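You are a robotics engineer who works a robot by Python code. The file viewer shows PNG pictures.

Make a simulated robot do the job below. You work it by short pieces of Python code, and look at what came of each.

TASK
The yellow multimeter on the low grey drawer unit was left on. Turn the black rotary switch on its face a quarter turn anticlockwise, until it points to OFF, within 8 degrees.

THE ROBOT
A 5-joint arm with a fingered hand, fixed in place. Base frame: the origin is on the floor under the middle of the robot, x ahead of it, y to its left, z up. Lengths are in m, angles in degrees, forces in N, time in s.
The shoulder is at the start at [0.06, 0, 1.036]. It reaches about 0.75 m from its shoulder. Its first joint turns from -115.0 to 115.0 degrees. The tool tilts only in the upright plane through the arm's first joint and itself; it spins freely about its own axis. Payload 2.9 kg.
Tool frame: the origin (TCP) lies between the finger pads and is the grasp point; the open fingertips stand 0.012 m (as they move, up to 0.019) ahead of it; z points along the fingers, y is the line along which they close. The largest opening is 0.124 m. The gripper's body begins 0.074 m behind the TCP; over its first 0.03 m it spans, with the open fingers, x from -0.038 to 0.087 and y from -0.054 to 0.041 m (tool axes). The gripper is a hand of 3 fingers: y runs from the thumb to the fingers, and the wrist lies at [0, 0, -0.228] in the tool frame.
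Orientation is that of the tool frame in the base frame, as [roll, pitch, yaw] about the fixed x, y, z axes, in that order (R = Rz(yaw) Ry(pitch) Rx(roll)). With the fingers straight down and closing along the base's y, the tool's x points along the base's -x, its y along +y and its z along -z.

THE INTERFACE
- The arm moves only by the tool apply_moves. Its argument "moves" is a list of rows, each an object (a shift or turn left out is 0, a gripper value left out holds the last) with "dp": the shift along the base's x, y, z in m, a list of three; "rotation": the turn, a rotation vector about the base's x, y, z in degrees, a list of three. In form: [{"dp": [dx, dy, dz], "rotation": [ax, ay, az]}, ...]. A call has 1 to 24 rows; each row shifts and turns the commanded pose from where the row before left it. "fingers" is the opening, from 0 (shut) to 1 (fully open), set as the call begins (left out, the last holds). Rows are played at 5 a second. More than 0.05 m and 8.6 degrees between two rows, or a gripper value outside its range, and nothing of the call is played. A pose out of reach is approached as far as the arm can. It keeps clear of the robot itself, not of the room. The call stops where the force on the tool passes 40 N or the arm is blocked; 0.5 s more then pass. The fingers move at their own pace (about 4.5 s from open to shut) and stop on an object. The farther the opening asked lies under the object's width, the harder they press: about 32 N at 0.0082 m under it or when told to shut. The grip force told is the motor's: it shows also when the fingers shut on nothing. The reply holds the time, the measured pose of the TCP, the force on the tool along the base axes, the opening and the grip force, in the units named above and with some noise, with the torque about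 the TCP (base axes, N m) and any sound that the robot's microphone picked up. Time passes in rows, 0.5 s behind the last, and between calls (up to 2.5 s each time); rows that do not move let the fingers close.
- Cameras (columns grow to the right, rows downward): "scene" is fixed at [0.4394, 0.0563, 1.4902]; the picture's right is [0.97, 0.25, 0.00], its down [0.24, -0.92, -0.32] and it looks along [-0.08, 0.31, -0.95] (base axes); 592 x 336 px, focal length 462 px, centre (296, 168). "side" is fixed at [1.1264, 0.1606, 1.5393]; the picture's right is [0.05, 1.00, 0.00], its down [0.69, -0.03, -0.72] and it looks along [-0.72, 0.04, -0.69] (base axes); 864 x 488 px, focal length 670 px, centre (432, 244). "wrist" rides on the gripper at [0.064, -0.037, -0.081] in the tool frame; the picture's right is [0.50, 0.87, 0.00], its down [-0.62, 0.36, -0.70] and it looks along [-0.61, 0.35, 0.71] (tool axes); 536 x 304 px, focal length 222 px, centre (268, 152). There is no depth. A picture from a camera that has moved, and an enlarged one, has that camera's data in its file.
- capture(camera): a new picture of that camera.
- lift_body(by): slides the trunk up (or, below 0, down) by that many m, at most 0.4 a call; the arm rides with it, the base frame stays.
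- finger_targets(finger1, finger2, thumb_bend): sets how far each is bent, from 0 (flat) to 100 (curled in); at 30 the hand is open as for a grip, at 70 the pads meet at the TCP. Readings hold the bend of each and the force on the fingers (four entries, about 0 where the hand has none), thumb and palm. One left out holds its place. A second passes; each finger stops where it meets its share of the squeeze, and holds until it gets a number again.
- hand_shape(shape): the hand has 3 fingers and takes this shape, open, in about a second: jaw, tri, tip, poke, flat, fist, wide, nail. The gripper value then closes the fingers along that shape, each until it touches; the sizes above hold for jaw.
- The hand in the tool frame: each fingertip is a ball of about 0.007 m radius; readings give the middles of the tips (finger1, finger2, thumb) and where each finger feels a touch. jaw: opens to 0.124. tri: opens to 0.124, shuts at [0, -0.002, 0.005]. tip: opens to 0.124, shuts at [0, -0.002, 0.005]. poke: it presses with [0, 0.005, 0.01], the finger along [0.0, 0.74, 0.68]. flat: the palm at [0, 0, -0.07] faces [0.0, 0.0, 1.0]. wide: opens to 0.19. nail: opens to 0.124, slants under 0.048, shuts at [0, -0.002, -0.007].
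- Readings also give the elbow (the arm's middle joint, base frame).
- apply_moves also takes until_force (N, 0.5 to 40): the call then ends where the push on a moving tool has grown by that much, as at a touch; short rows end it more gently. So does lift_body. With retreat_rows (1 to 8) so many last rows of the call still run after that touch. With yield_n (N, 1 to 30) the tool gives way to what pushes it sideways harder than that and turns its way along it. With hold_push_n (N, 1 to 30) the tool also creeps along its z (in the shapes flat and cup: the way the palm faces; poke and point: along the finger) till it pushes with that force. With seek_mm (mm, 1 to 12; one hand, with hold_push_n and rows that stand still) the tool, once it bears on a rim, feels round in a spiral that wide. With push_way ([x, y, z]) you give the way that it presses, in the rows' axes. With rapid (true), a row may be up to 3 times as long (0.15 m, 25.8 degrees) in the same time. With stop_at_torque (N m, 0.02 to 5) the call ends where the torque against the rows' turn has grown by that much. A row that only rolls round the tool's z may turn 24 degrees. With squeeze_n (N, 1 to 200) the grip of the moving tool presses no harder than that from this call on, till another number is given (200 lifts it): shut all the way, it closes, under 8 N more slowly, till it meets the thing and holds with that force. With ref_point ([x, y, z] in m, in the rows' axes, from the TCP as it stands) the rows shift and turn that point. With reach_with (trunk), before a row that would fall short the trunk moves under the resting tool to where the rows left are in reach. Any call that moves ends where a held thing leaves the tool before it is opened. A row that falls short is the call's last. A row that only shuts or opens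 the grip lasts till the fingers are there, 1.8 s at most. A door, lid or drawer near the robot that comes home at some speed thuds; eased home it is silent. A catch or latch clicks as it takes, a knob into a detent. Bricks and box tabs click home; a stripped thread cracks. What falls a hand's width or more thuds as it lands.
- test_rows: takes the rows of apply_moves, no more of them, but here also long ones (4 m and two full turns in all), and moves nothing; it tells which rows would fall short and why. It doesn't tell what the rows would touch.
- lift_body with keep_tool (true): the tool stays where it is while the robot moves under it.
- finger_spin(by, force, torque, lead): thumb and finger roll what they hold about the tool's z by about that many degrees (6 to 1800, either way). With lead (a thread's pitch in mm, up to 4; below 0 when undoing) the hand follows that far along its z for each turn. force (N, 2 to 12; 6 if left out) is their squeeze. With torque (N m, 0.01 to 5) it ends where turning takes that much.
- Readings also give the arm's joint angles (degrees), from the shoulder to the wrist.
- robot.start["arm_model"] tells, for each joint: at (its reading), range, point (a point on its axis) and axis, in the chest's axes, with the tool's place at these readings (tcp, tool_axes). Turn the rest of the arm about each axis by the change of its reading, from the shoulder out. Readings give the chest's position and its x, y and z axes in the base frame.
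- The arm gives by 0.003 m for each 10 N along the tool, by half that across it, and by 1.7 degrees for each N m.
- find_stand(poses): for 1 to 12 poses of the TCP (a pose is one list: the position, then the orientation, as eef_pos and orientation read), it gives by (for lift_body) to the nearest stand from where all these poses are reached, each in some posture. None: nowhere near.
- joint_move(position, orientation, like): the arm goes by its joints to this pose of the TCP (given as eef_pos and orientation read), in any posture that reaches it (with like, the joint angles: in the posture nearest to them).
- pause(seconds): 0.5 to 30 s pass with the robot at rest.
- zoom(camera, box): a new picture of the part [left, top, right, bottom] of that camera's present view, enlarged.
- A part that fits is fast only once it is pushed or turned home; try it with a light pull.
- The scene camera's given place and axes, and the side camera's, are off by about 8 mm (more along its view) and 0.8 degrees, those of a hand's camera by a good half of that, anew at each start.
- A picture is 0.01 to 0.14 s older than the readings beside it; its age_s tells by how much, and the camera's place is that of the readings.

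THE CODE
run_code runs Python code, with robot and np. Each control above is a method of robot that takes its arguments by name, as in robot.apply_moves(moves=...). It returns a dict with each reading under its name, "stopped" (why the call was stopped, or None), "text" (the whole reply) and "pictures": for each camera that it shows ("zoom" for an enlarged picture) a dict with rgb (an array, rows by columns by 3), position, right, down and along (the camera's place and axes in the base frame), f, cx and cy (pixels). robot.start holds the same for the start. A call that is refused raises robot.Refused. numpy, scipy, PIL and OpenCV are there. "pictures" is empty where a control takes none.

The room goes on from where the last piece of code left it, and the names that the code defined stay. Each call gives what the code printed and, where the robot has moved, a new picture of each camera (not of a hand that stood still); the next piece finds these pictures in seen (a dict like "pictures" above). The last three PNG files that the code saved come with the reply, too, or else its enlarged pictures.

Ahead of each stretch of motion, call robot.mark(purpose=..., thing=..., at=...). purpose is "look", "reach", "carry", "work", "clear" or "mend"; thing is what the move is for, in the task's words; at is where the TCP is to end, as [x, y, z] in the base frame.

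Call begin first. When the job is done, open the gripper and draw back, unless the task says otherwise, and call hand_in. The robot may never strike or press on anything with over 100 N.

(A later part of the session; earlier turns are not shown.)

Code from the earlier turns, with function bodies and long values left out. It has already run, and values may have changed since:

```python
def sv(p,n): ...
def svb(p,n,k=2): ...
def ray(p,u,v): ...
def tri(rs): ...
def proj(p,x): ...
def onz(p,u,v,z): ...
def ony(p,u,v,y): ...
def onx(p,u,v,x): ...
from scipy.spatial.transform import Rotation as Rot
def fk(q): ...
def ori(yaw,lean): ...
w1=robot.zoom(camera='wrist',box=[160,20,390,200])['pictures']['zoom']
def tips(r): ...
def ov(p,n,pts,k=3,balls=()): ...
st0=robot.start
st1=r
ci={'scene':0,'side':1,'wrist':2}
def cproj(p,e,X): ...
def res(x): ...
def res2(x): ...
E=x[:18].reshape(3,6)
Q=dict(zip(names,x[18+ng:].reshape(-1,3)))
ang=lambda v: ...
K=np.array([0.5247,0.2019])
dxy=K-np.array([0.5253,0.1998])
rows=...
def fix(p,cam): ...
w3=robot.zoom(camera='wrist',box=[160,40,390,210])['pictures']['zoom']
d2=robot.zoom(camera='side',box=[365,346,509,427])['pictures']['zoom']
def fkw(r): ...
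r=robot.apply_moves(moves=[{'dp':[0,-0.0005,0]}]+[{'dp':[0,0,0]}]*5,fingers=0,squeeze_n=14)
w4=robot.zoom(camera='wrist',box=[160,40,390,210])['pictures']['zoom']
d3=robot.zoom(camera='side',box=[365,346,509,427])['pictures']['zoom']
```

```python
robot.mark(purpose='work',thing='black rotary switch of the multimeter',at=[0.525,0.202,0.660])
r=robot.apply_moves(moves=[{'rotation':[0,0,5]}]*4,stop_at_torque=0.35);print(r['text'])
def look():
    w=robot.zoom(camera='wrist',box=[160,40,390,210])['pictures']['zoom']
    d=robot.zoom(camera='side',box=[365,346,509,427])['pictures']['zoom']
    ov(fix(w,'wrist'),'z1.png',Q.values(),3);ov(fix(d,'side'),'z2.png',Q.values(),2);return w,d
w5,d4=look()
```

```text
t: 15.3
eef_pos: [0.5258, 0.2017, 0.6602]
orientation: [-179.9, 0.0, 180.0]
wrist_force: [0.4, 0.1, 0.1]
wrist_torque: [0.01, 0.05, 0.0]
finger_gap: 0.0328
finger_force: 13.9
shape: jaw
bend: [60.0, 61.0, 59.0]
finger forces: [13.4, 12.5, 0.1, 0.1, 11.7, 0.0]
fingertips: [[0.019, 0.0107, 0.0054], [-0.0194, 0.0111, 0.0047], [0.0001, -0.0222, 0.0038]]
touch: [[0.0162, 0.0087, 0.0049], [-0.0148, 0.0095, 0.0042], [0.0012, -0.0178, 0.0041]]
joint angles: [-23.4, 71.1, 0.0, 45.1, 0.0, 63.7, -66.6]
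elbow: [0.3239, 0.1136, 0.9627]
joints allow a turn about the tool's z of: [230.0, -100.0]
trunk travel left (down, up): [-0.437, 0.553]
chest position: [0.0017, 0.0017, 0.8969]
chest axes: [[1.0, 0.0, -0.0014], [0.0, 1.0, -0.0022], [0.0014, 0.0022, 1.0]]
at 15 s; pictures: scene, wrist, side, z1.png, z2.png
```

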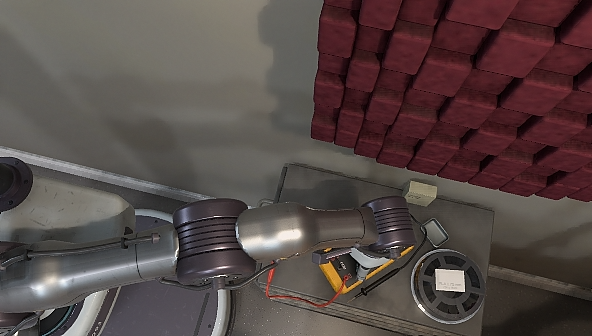

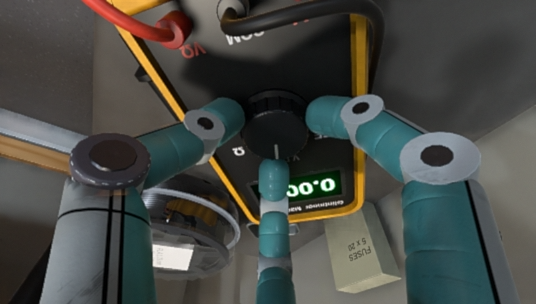

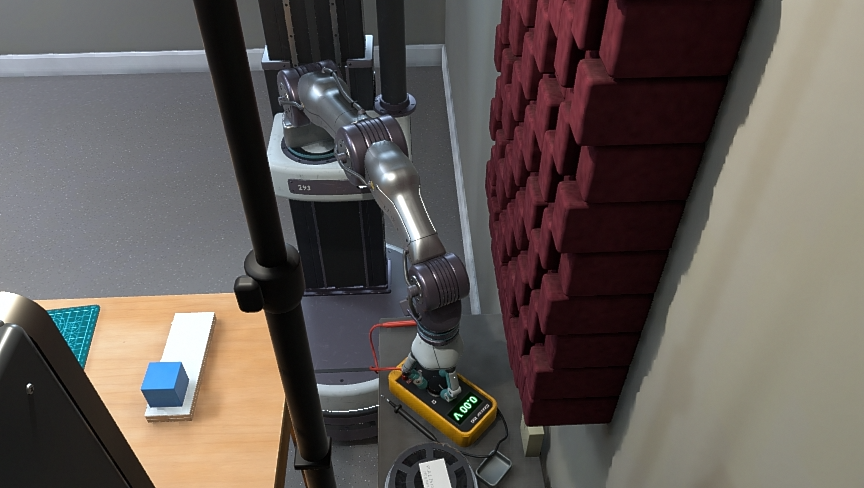

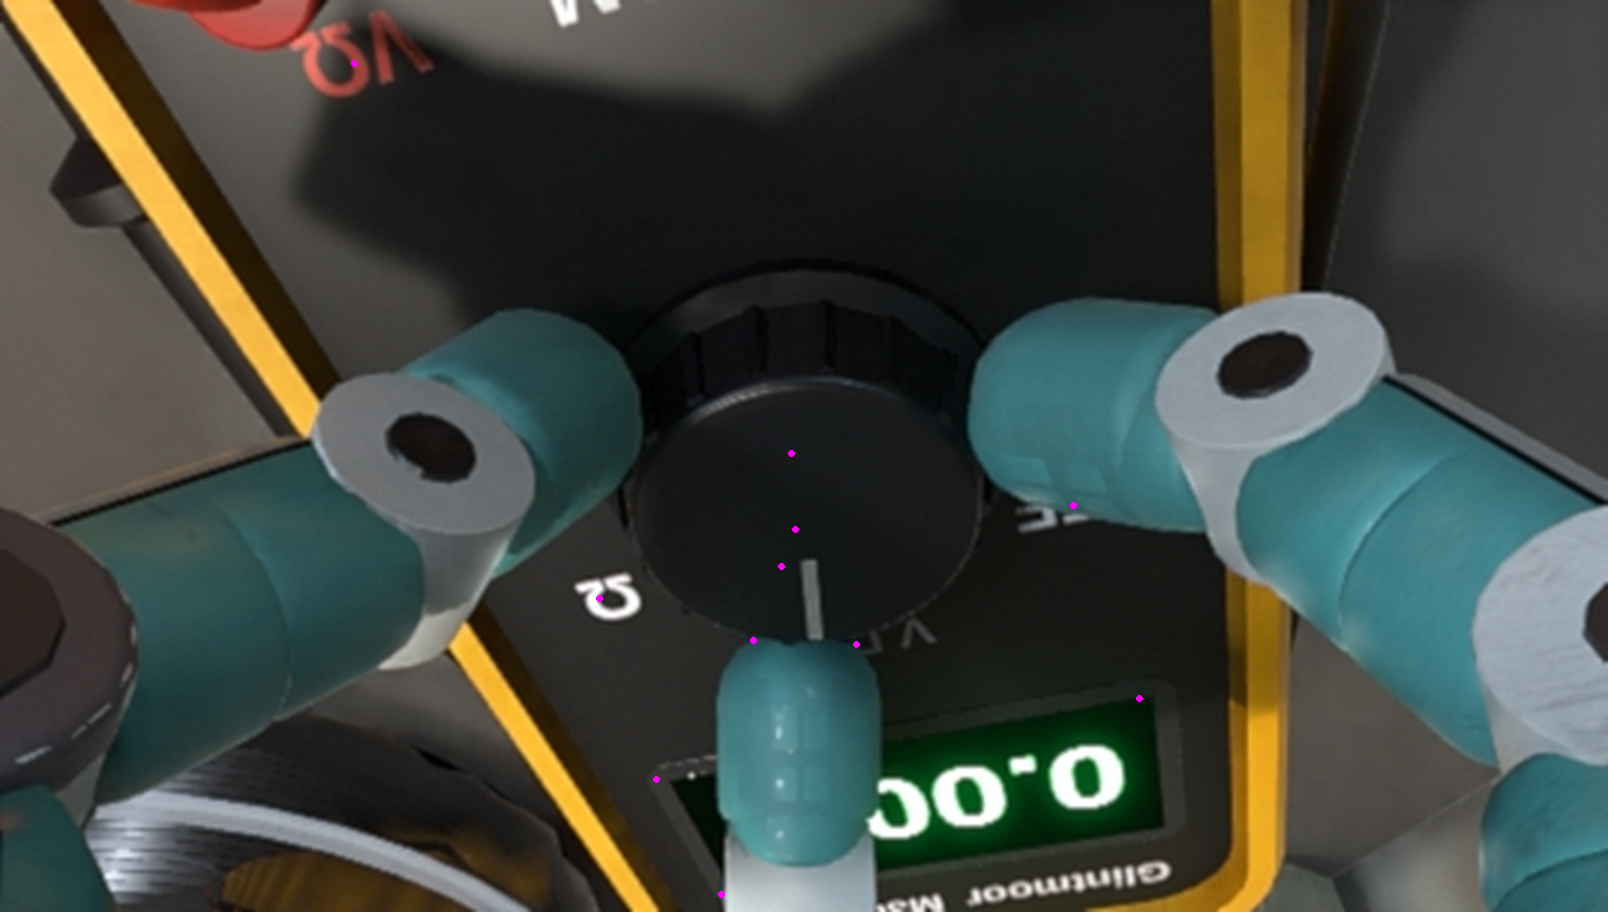

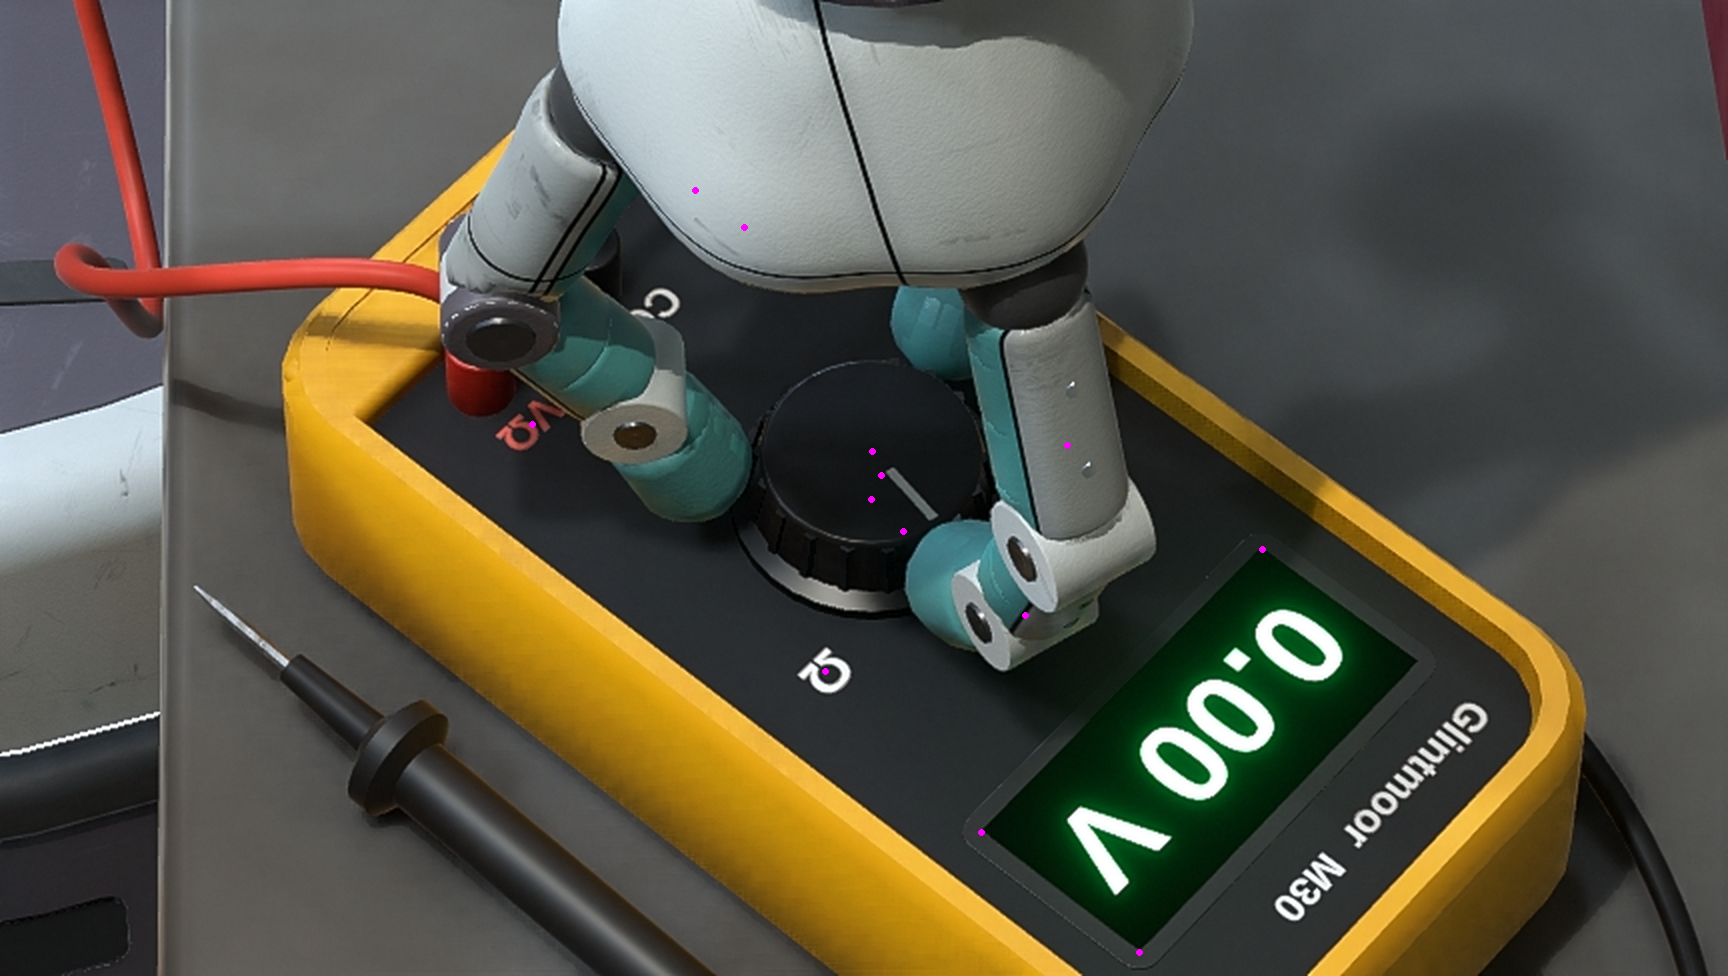

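```python
robot.mark(purpose='work',thing='black rotary switch of the multimeter',at=[0.525,0.202,0.660])
r=robot.apply_moves(moves=[{'rotation':[0,0,q]} for q in (5,7,7,7,7,7,7,7,7,6,4)],stop_at_torque=0.35);print(r['text'])
w6,d5=look()
```

```text
t: 18.3
eef_pos: [0.5254, 0.2007, 0.6604]
orientation: [-180.0, -0.1, -109.1]
wrist_force: [0.0, -1.1, 0.1]
wrist_torque: [0.01, 0.0, 0.0]
finger_gap: 0.0328
finger_force: 13.9
shape: jaw
bend: [60.0, 61.0, 59.0]
finger forces: [13.9, 12.0, 0.0, 0.0, 12.9, 0.0]
fingertips: [[0.019, 0.0107, 0.0054], [-0.0194, 0.0111, 0.0047], [0.0001, -0.0222, 0.0038]]
touch: [[0.016, 0.0091, 0.0043], [-0.0149, 0.0097, 0.0049], [0.0014, -0.0184, 0.0045]]
joint angles: [-23.2, 71.3, 0.0, 44.7, 0.0, 64.0, -137.7]
elbow: [0.3259, 0.1132, 0.9592]
joints allow a turn about the tool's z of: [310.0, -30.0]
trunk travel left (down, up): [-0.437, 0.553]
chest position: [0.0016, 0.0015, 0.897]
chest axes: [[1.0, 0.0, -0.0012], [0.0, 1.0, -0.0019], [0.0012, 0.0019, 1.0]]
heard: click, click
at 18 s; pictures: scene, wrist, side, z1.png, z2.png
```

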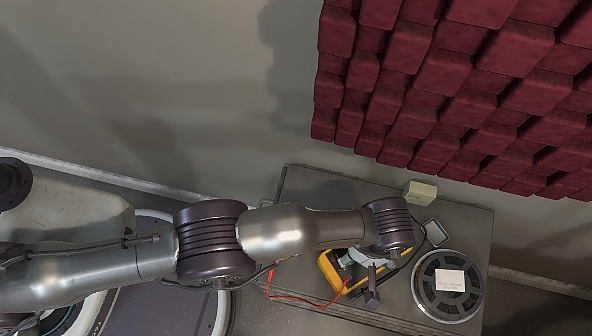

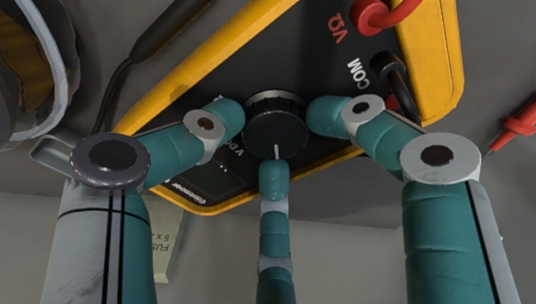

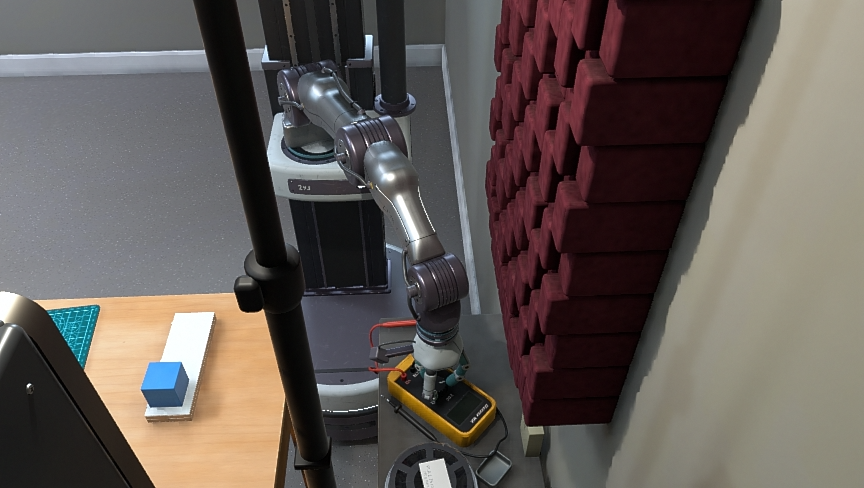

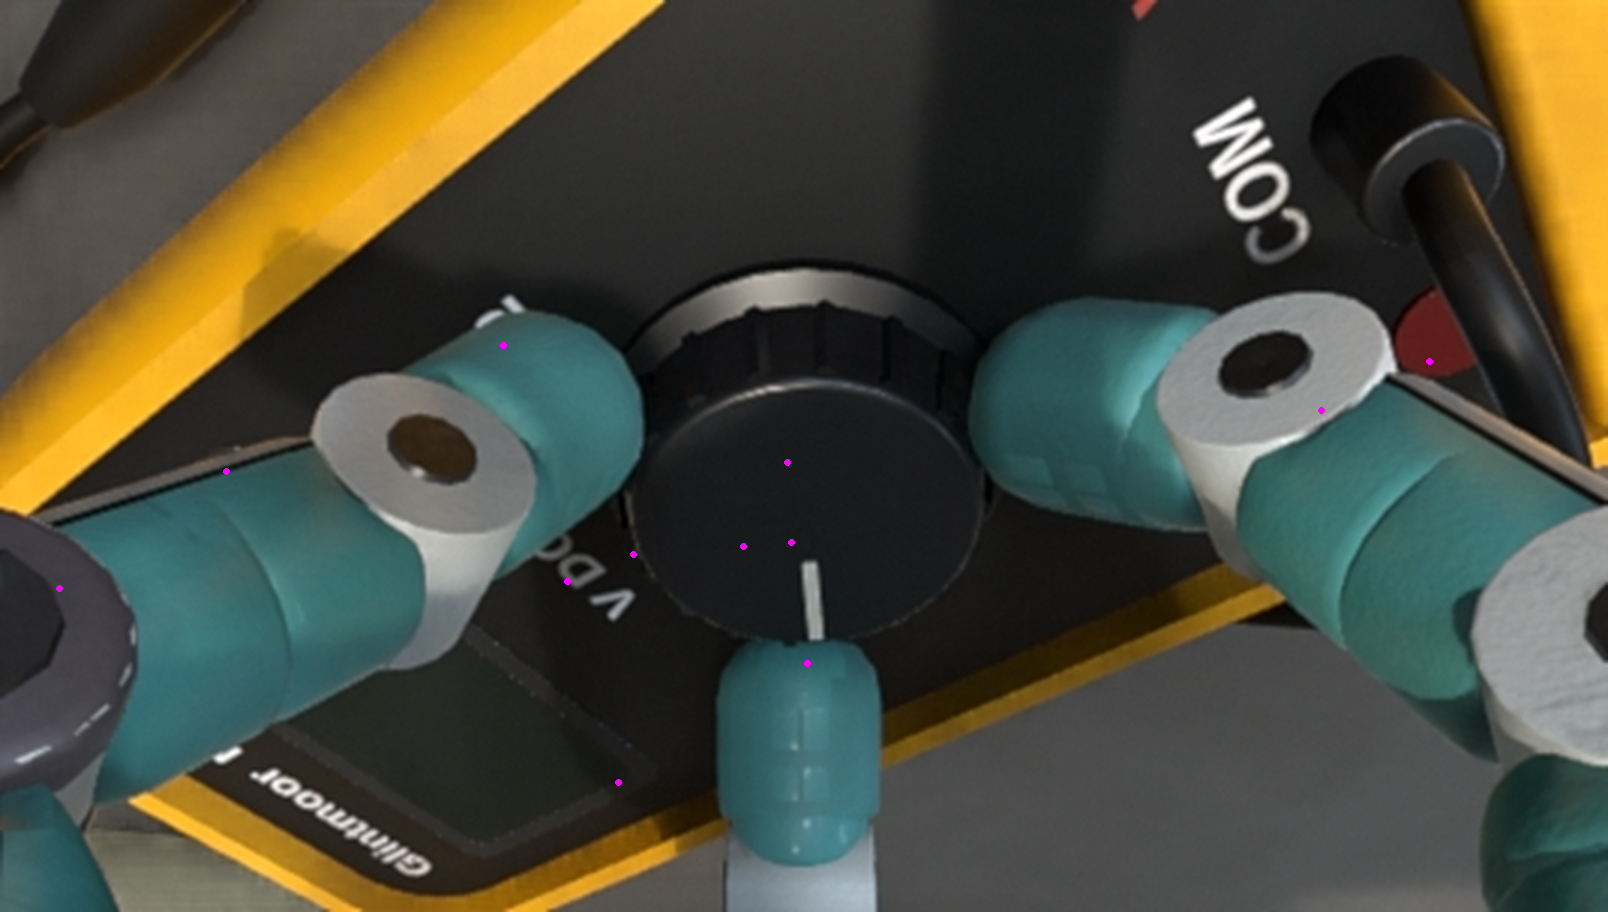

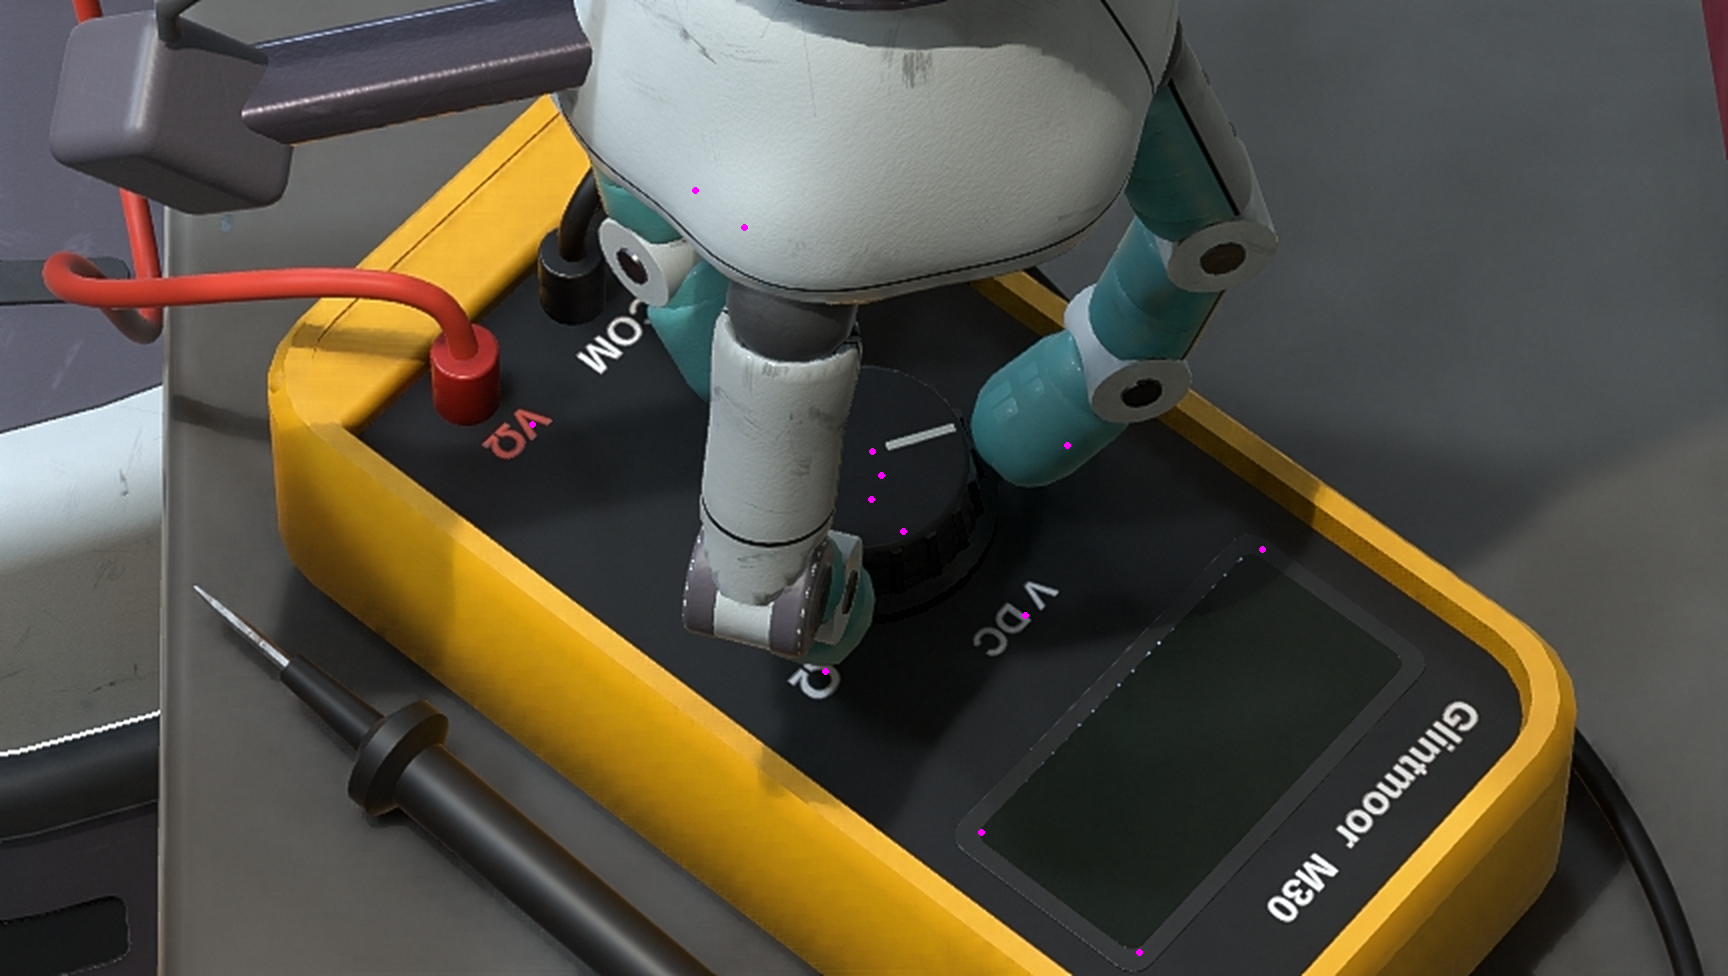

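```python
df=fix(d5,'side');zf=0.6497;zt=0.6608
pa=ang(onz(df,955/2,428/2,zt)-onz(df,887/2,446/2,zt))
v1=onz(df,1250/2,548/2,zf)-onz(df,517/2,433/2,zf);v0=Q['disp_bl']-Q['VOlab']
print('pointer',pa,'case turned',ang(v1)-ang(v0),'OFF now',105.7+ang(v1)-ang(v0))
```

```text
pointer 104.56176139466523 case turned 0.8790590924341046 OFF now 106.57905909243411
at 18 s; pictures: none, as the robot has not moved
```

```python
G=np.array([0.39,0.15,0.80])
robot.mark(purpose='clear',thing='black rotary switch of the multimeter',at=G.tolist())
r=robot.apply_moves(moves=[{'dp':[0,0,0]}],fingers=0.40);print(r['finger_gap'],r['finger forces'],r['stopped'])
if r['finger_gap']>0.042:
    r=robot.apply_moves(moves=[{'dp':[0,0,q]} for q in (0.006,0.012,0.016,0.016)]);print(r['eef_pos'],r['stopped'])
    p0=np.array(r['eef_pos']);s=np.linspace(0,1,13);t=0.4*s+0.6*(3*s**2-2*s**3)
    r=robot.apply_moves(moves=[{'dp':((G-p0)*q).tolist()} for q in np.diff(t)],fingers=1.0);print(r['text'])
a2=robot.zoom(camera='scene',box=[315,226,413,282])['pictures']['zoom']
b2=robot.zoom(camera='side',box=[365,346,509,427])['pictures']['zoom']
svb(a2,'z1.png');svb(b2,'z2.png')
```

```text
0.0502 [0.0, 0.1, 0.0, 0.1, 0.0, 0.1] None
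[0.5267, 0.2014, 0.7108] None
t: 23.6
eef_pos: [0.3892, 0.1511, 0.8004]
orientation: [-179.9, -0.1, -109.1]
wrist_force: [-0.5, 0.2, -0.5]
wrist_torque: [0.03, -0.01, 0.02]
finger_gap: 0.1236
finger_force: 0.1
shape: jaw
bend: [30.0, 29.0, 31.0]
finger forces: [0.0, 0.0, 0.1, 0.0, 0.1, 0.0]
fingertips: [[0.0585, 0.0345, 0.0049], [-0.0606, 0.0349, 0.0047], [0.0006, -0.0689, 0.0046]]
joint angles: [-24.4, 27.1, 0.0, 101.2, 0.0, 51.7, -136.5]
elbow: [0.2092, 0.067, 1.1419]
joints allow a turn about the tool's z of: [300.0, -30.0]
trunk travel left (down, up): [-0.437, 0.553]
chest position: [0.0006, 0.0016, 0.8962]
chest axes: [[1.0, 0.0, -0.0005], [0.0, 1.0, -0.0018], [0.0005, 0.0018, 1.0]]
at 24 s; pictures: scene, wrist, side, z1.png, z2.png
```

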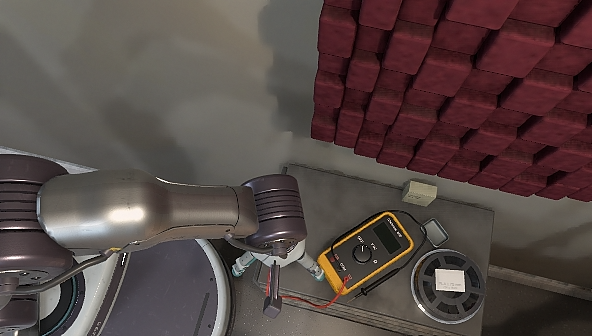

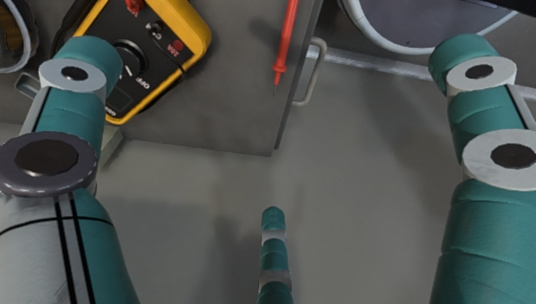

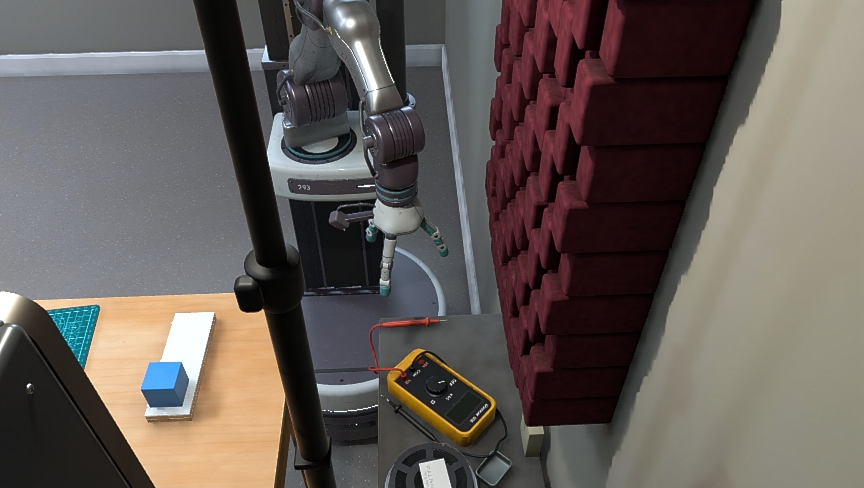

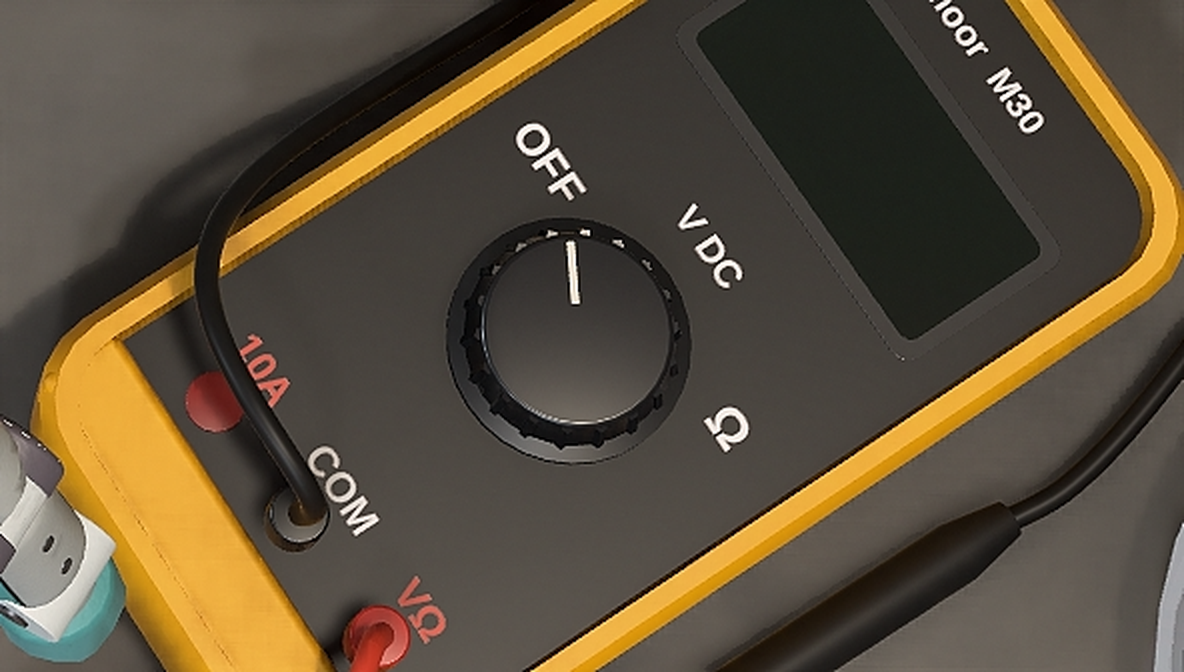

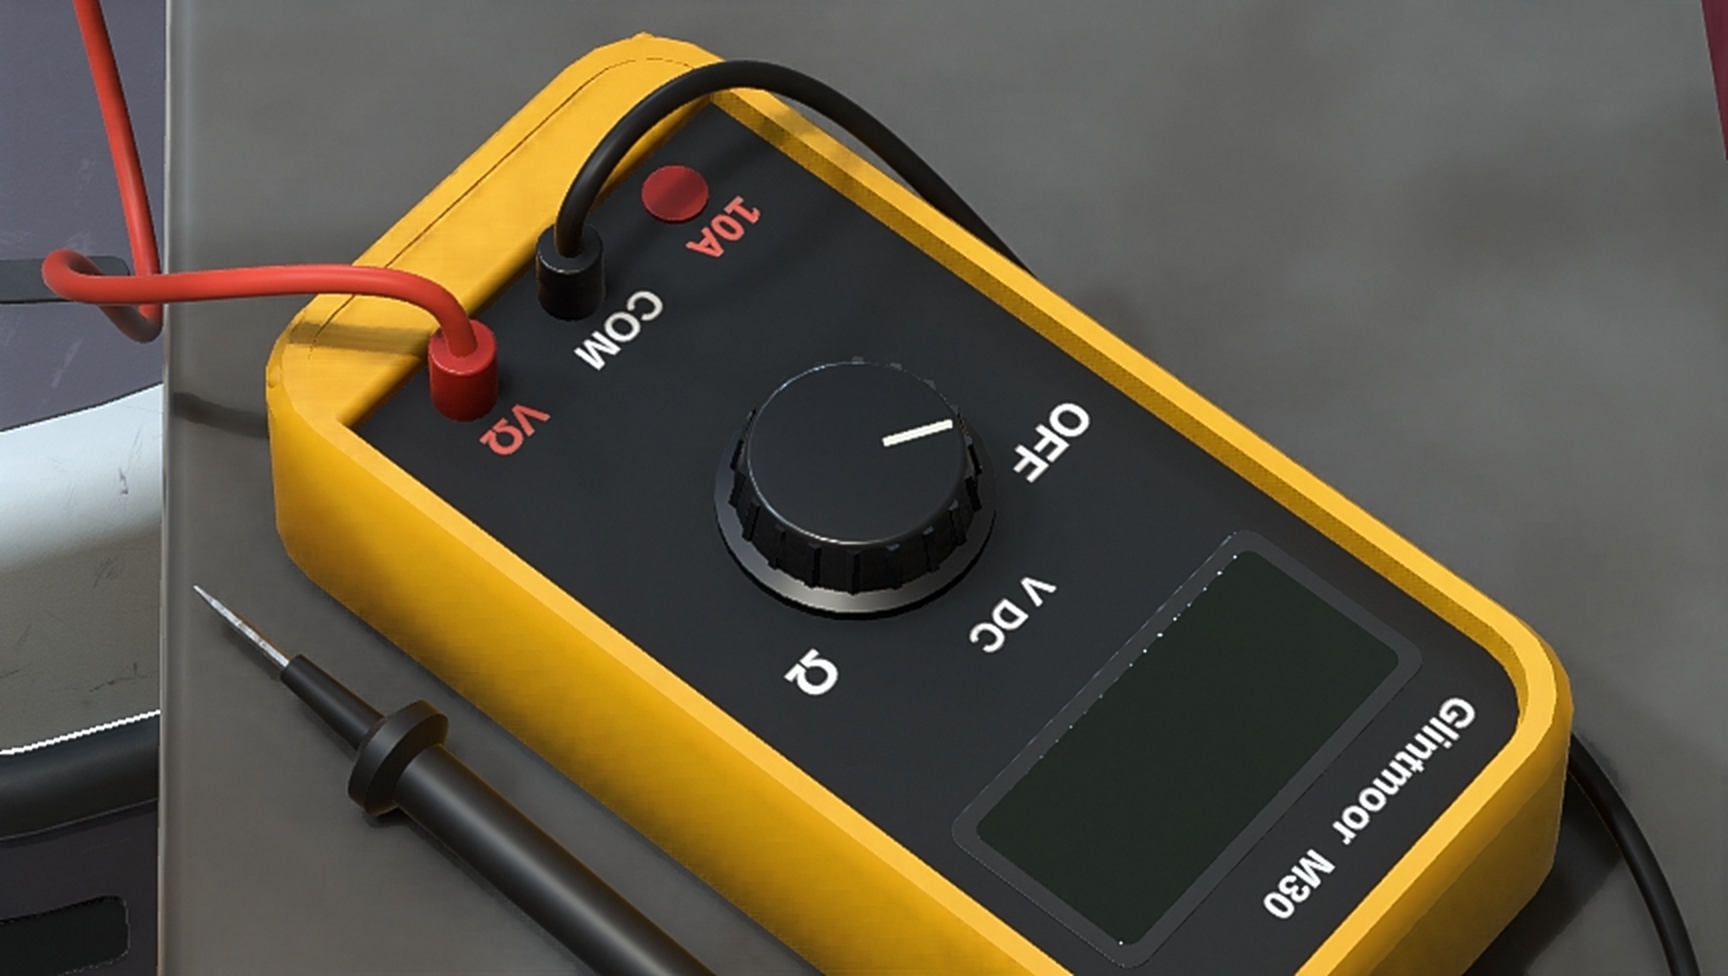

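```python
for p,pi,po,ce,of in ((fix(a2,'scene'),(575,304),(570,241),(568,341),(550,163)),(fix(b2,'side'),(883,442),(952,424),(855,500),(1051,442))):
    f=lambda q,z:onz(p,q[0]/2,q[1]/2,z)
    print(ang(f(po,zt)-f(pi,zt)),ang(f(of,zf)-f(ce,zf)),f(ce,zf)-Q['skirt'])
```

```text
106.00195616209876 107.28702764890396 [-0.0002 -0.002  -0.0001]
104.33372351481441 106.37954839843042 [-0.0002 -0.0021 -0.0001]
at 24 s; pictures: none, as the robot has not moved
```

Request:
hand_in()

```text
Handed in.
```

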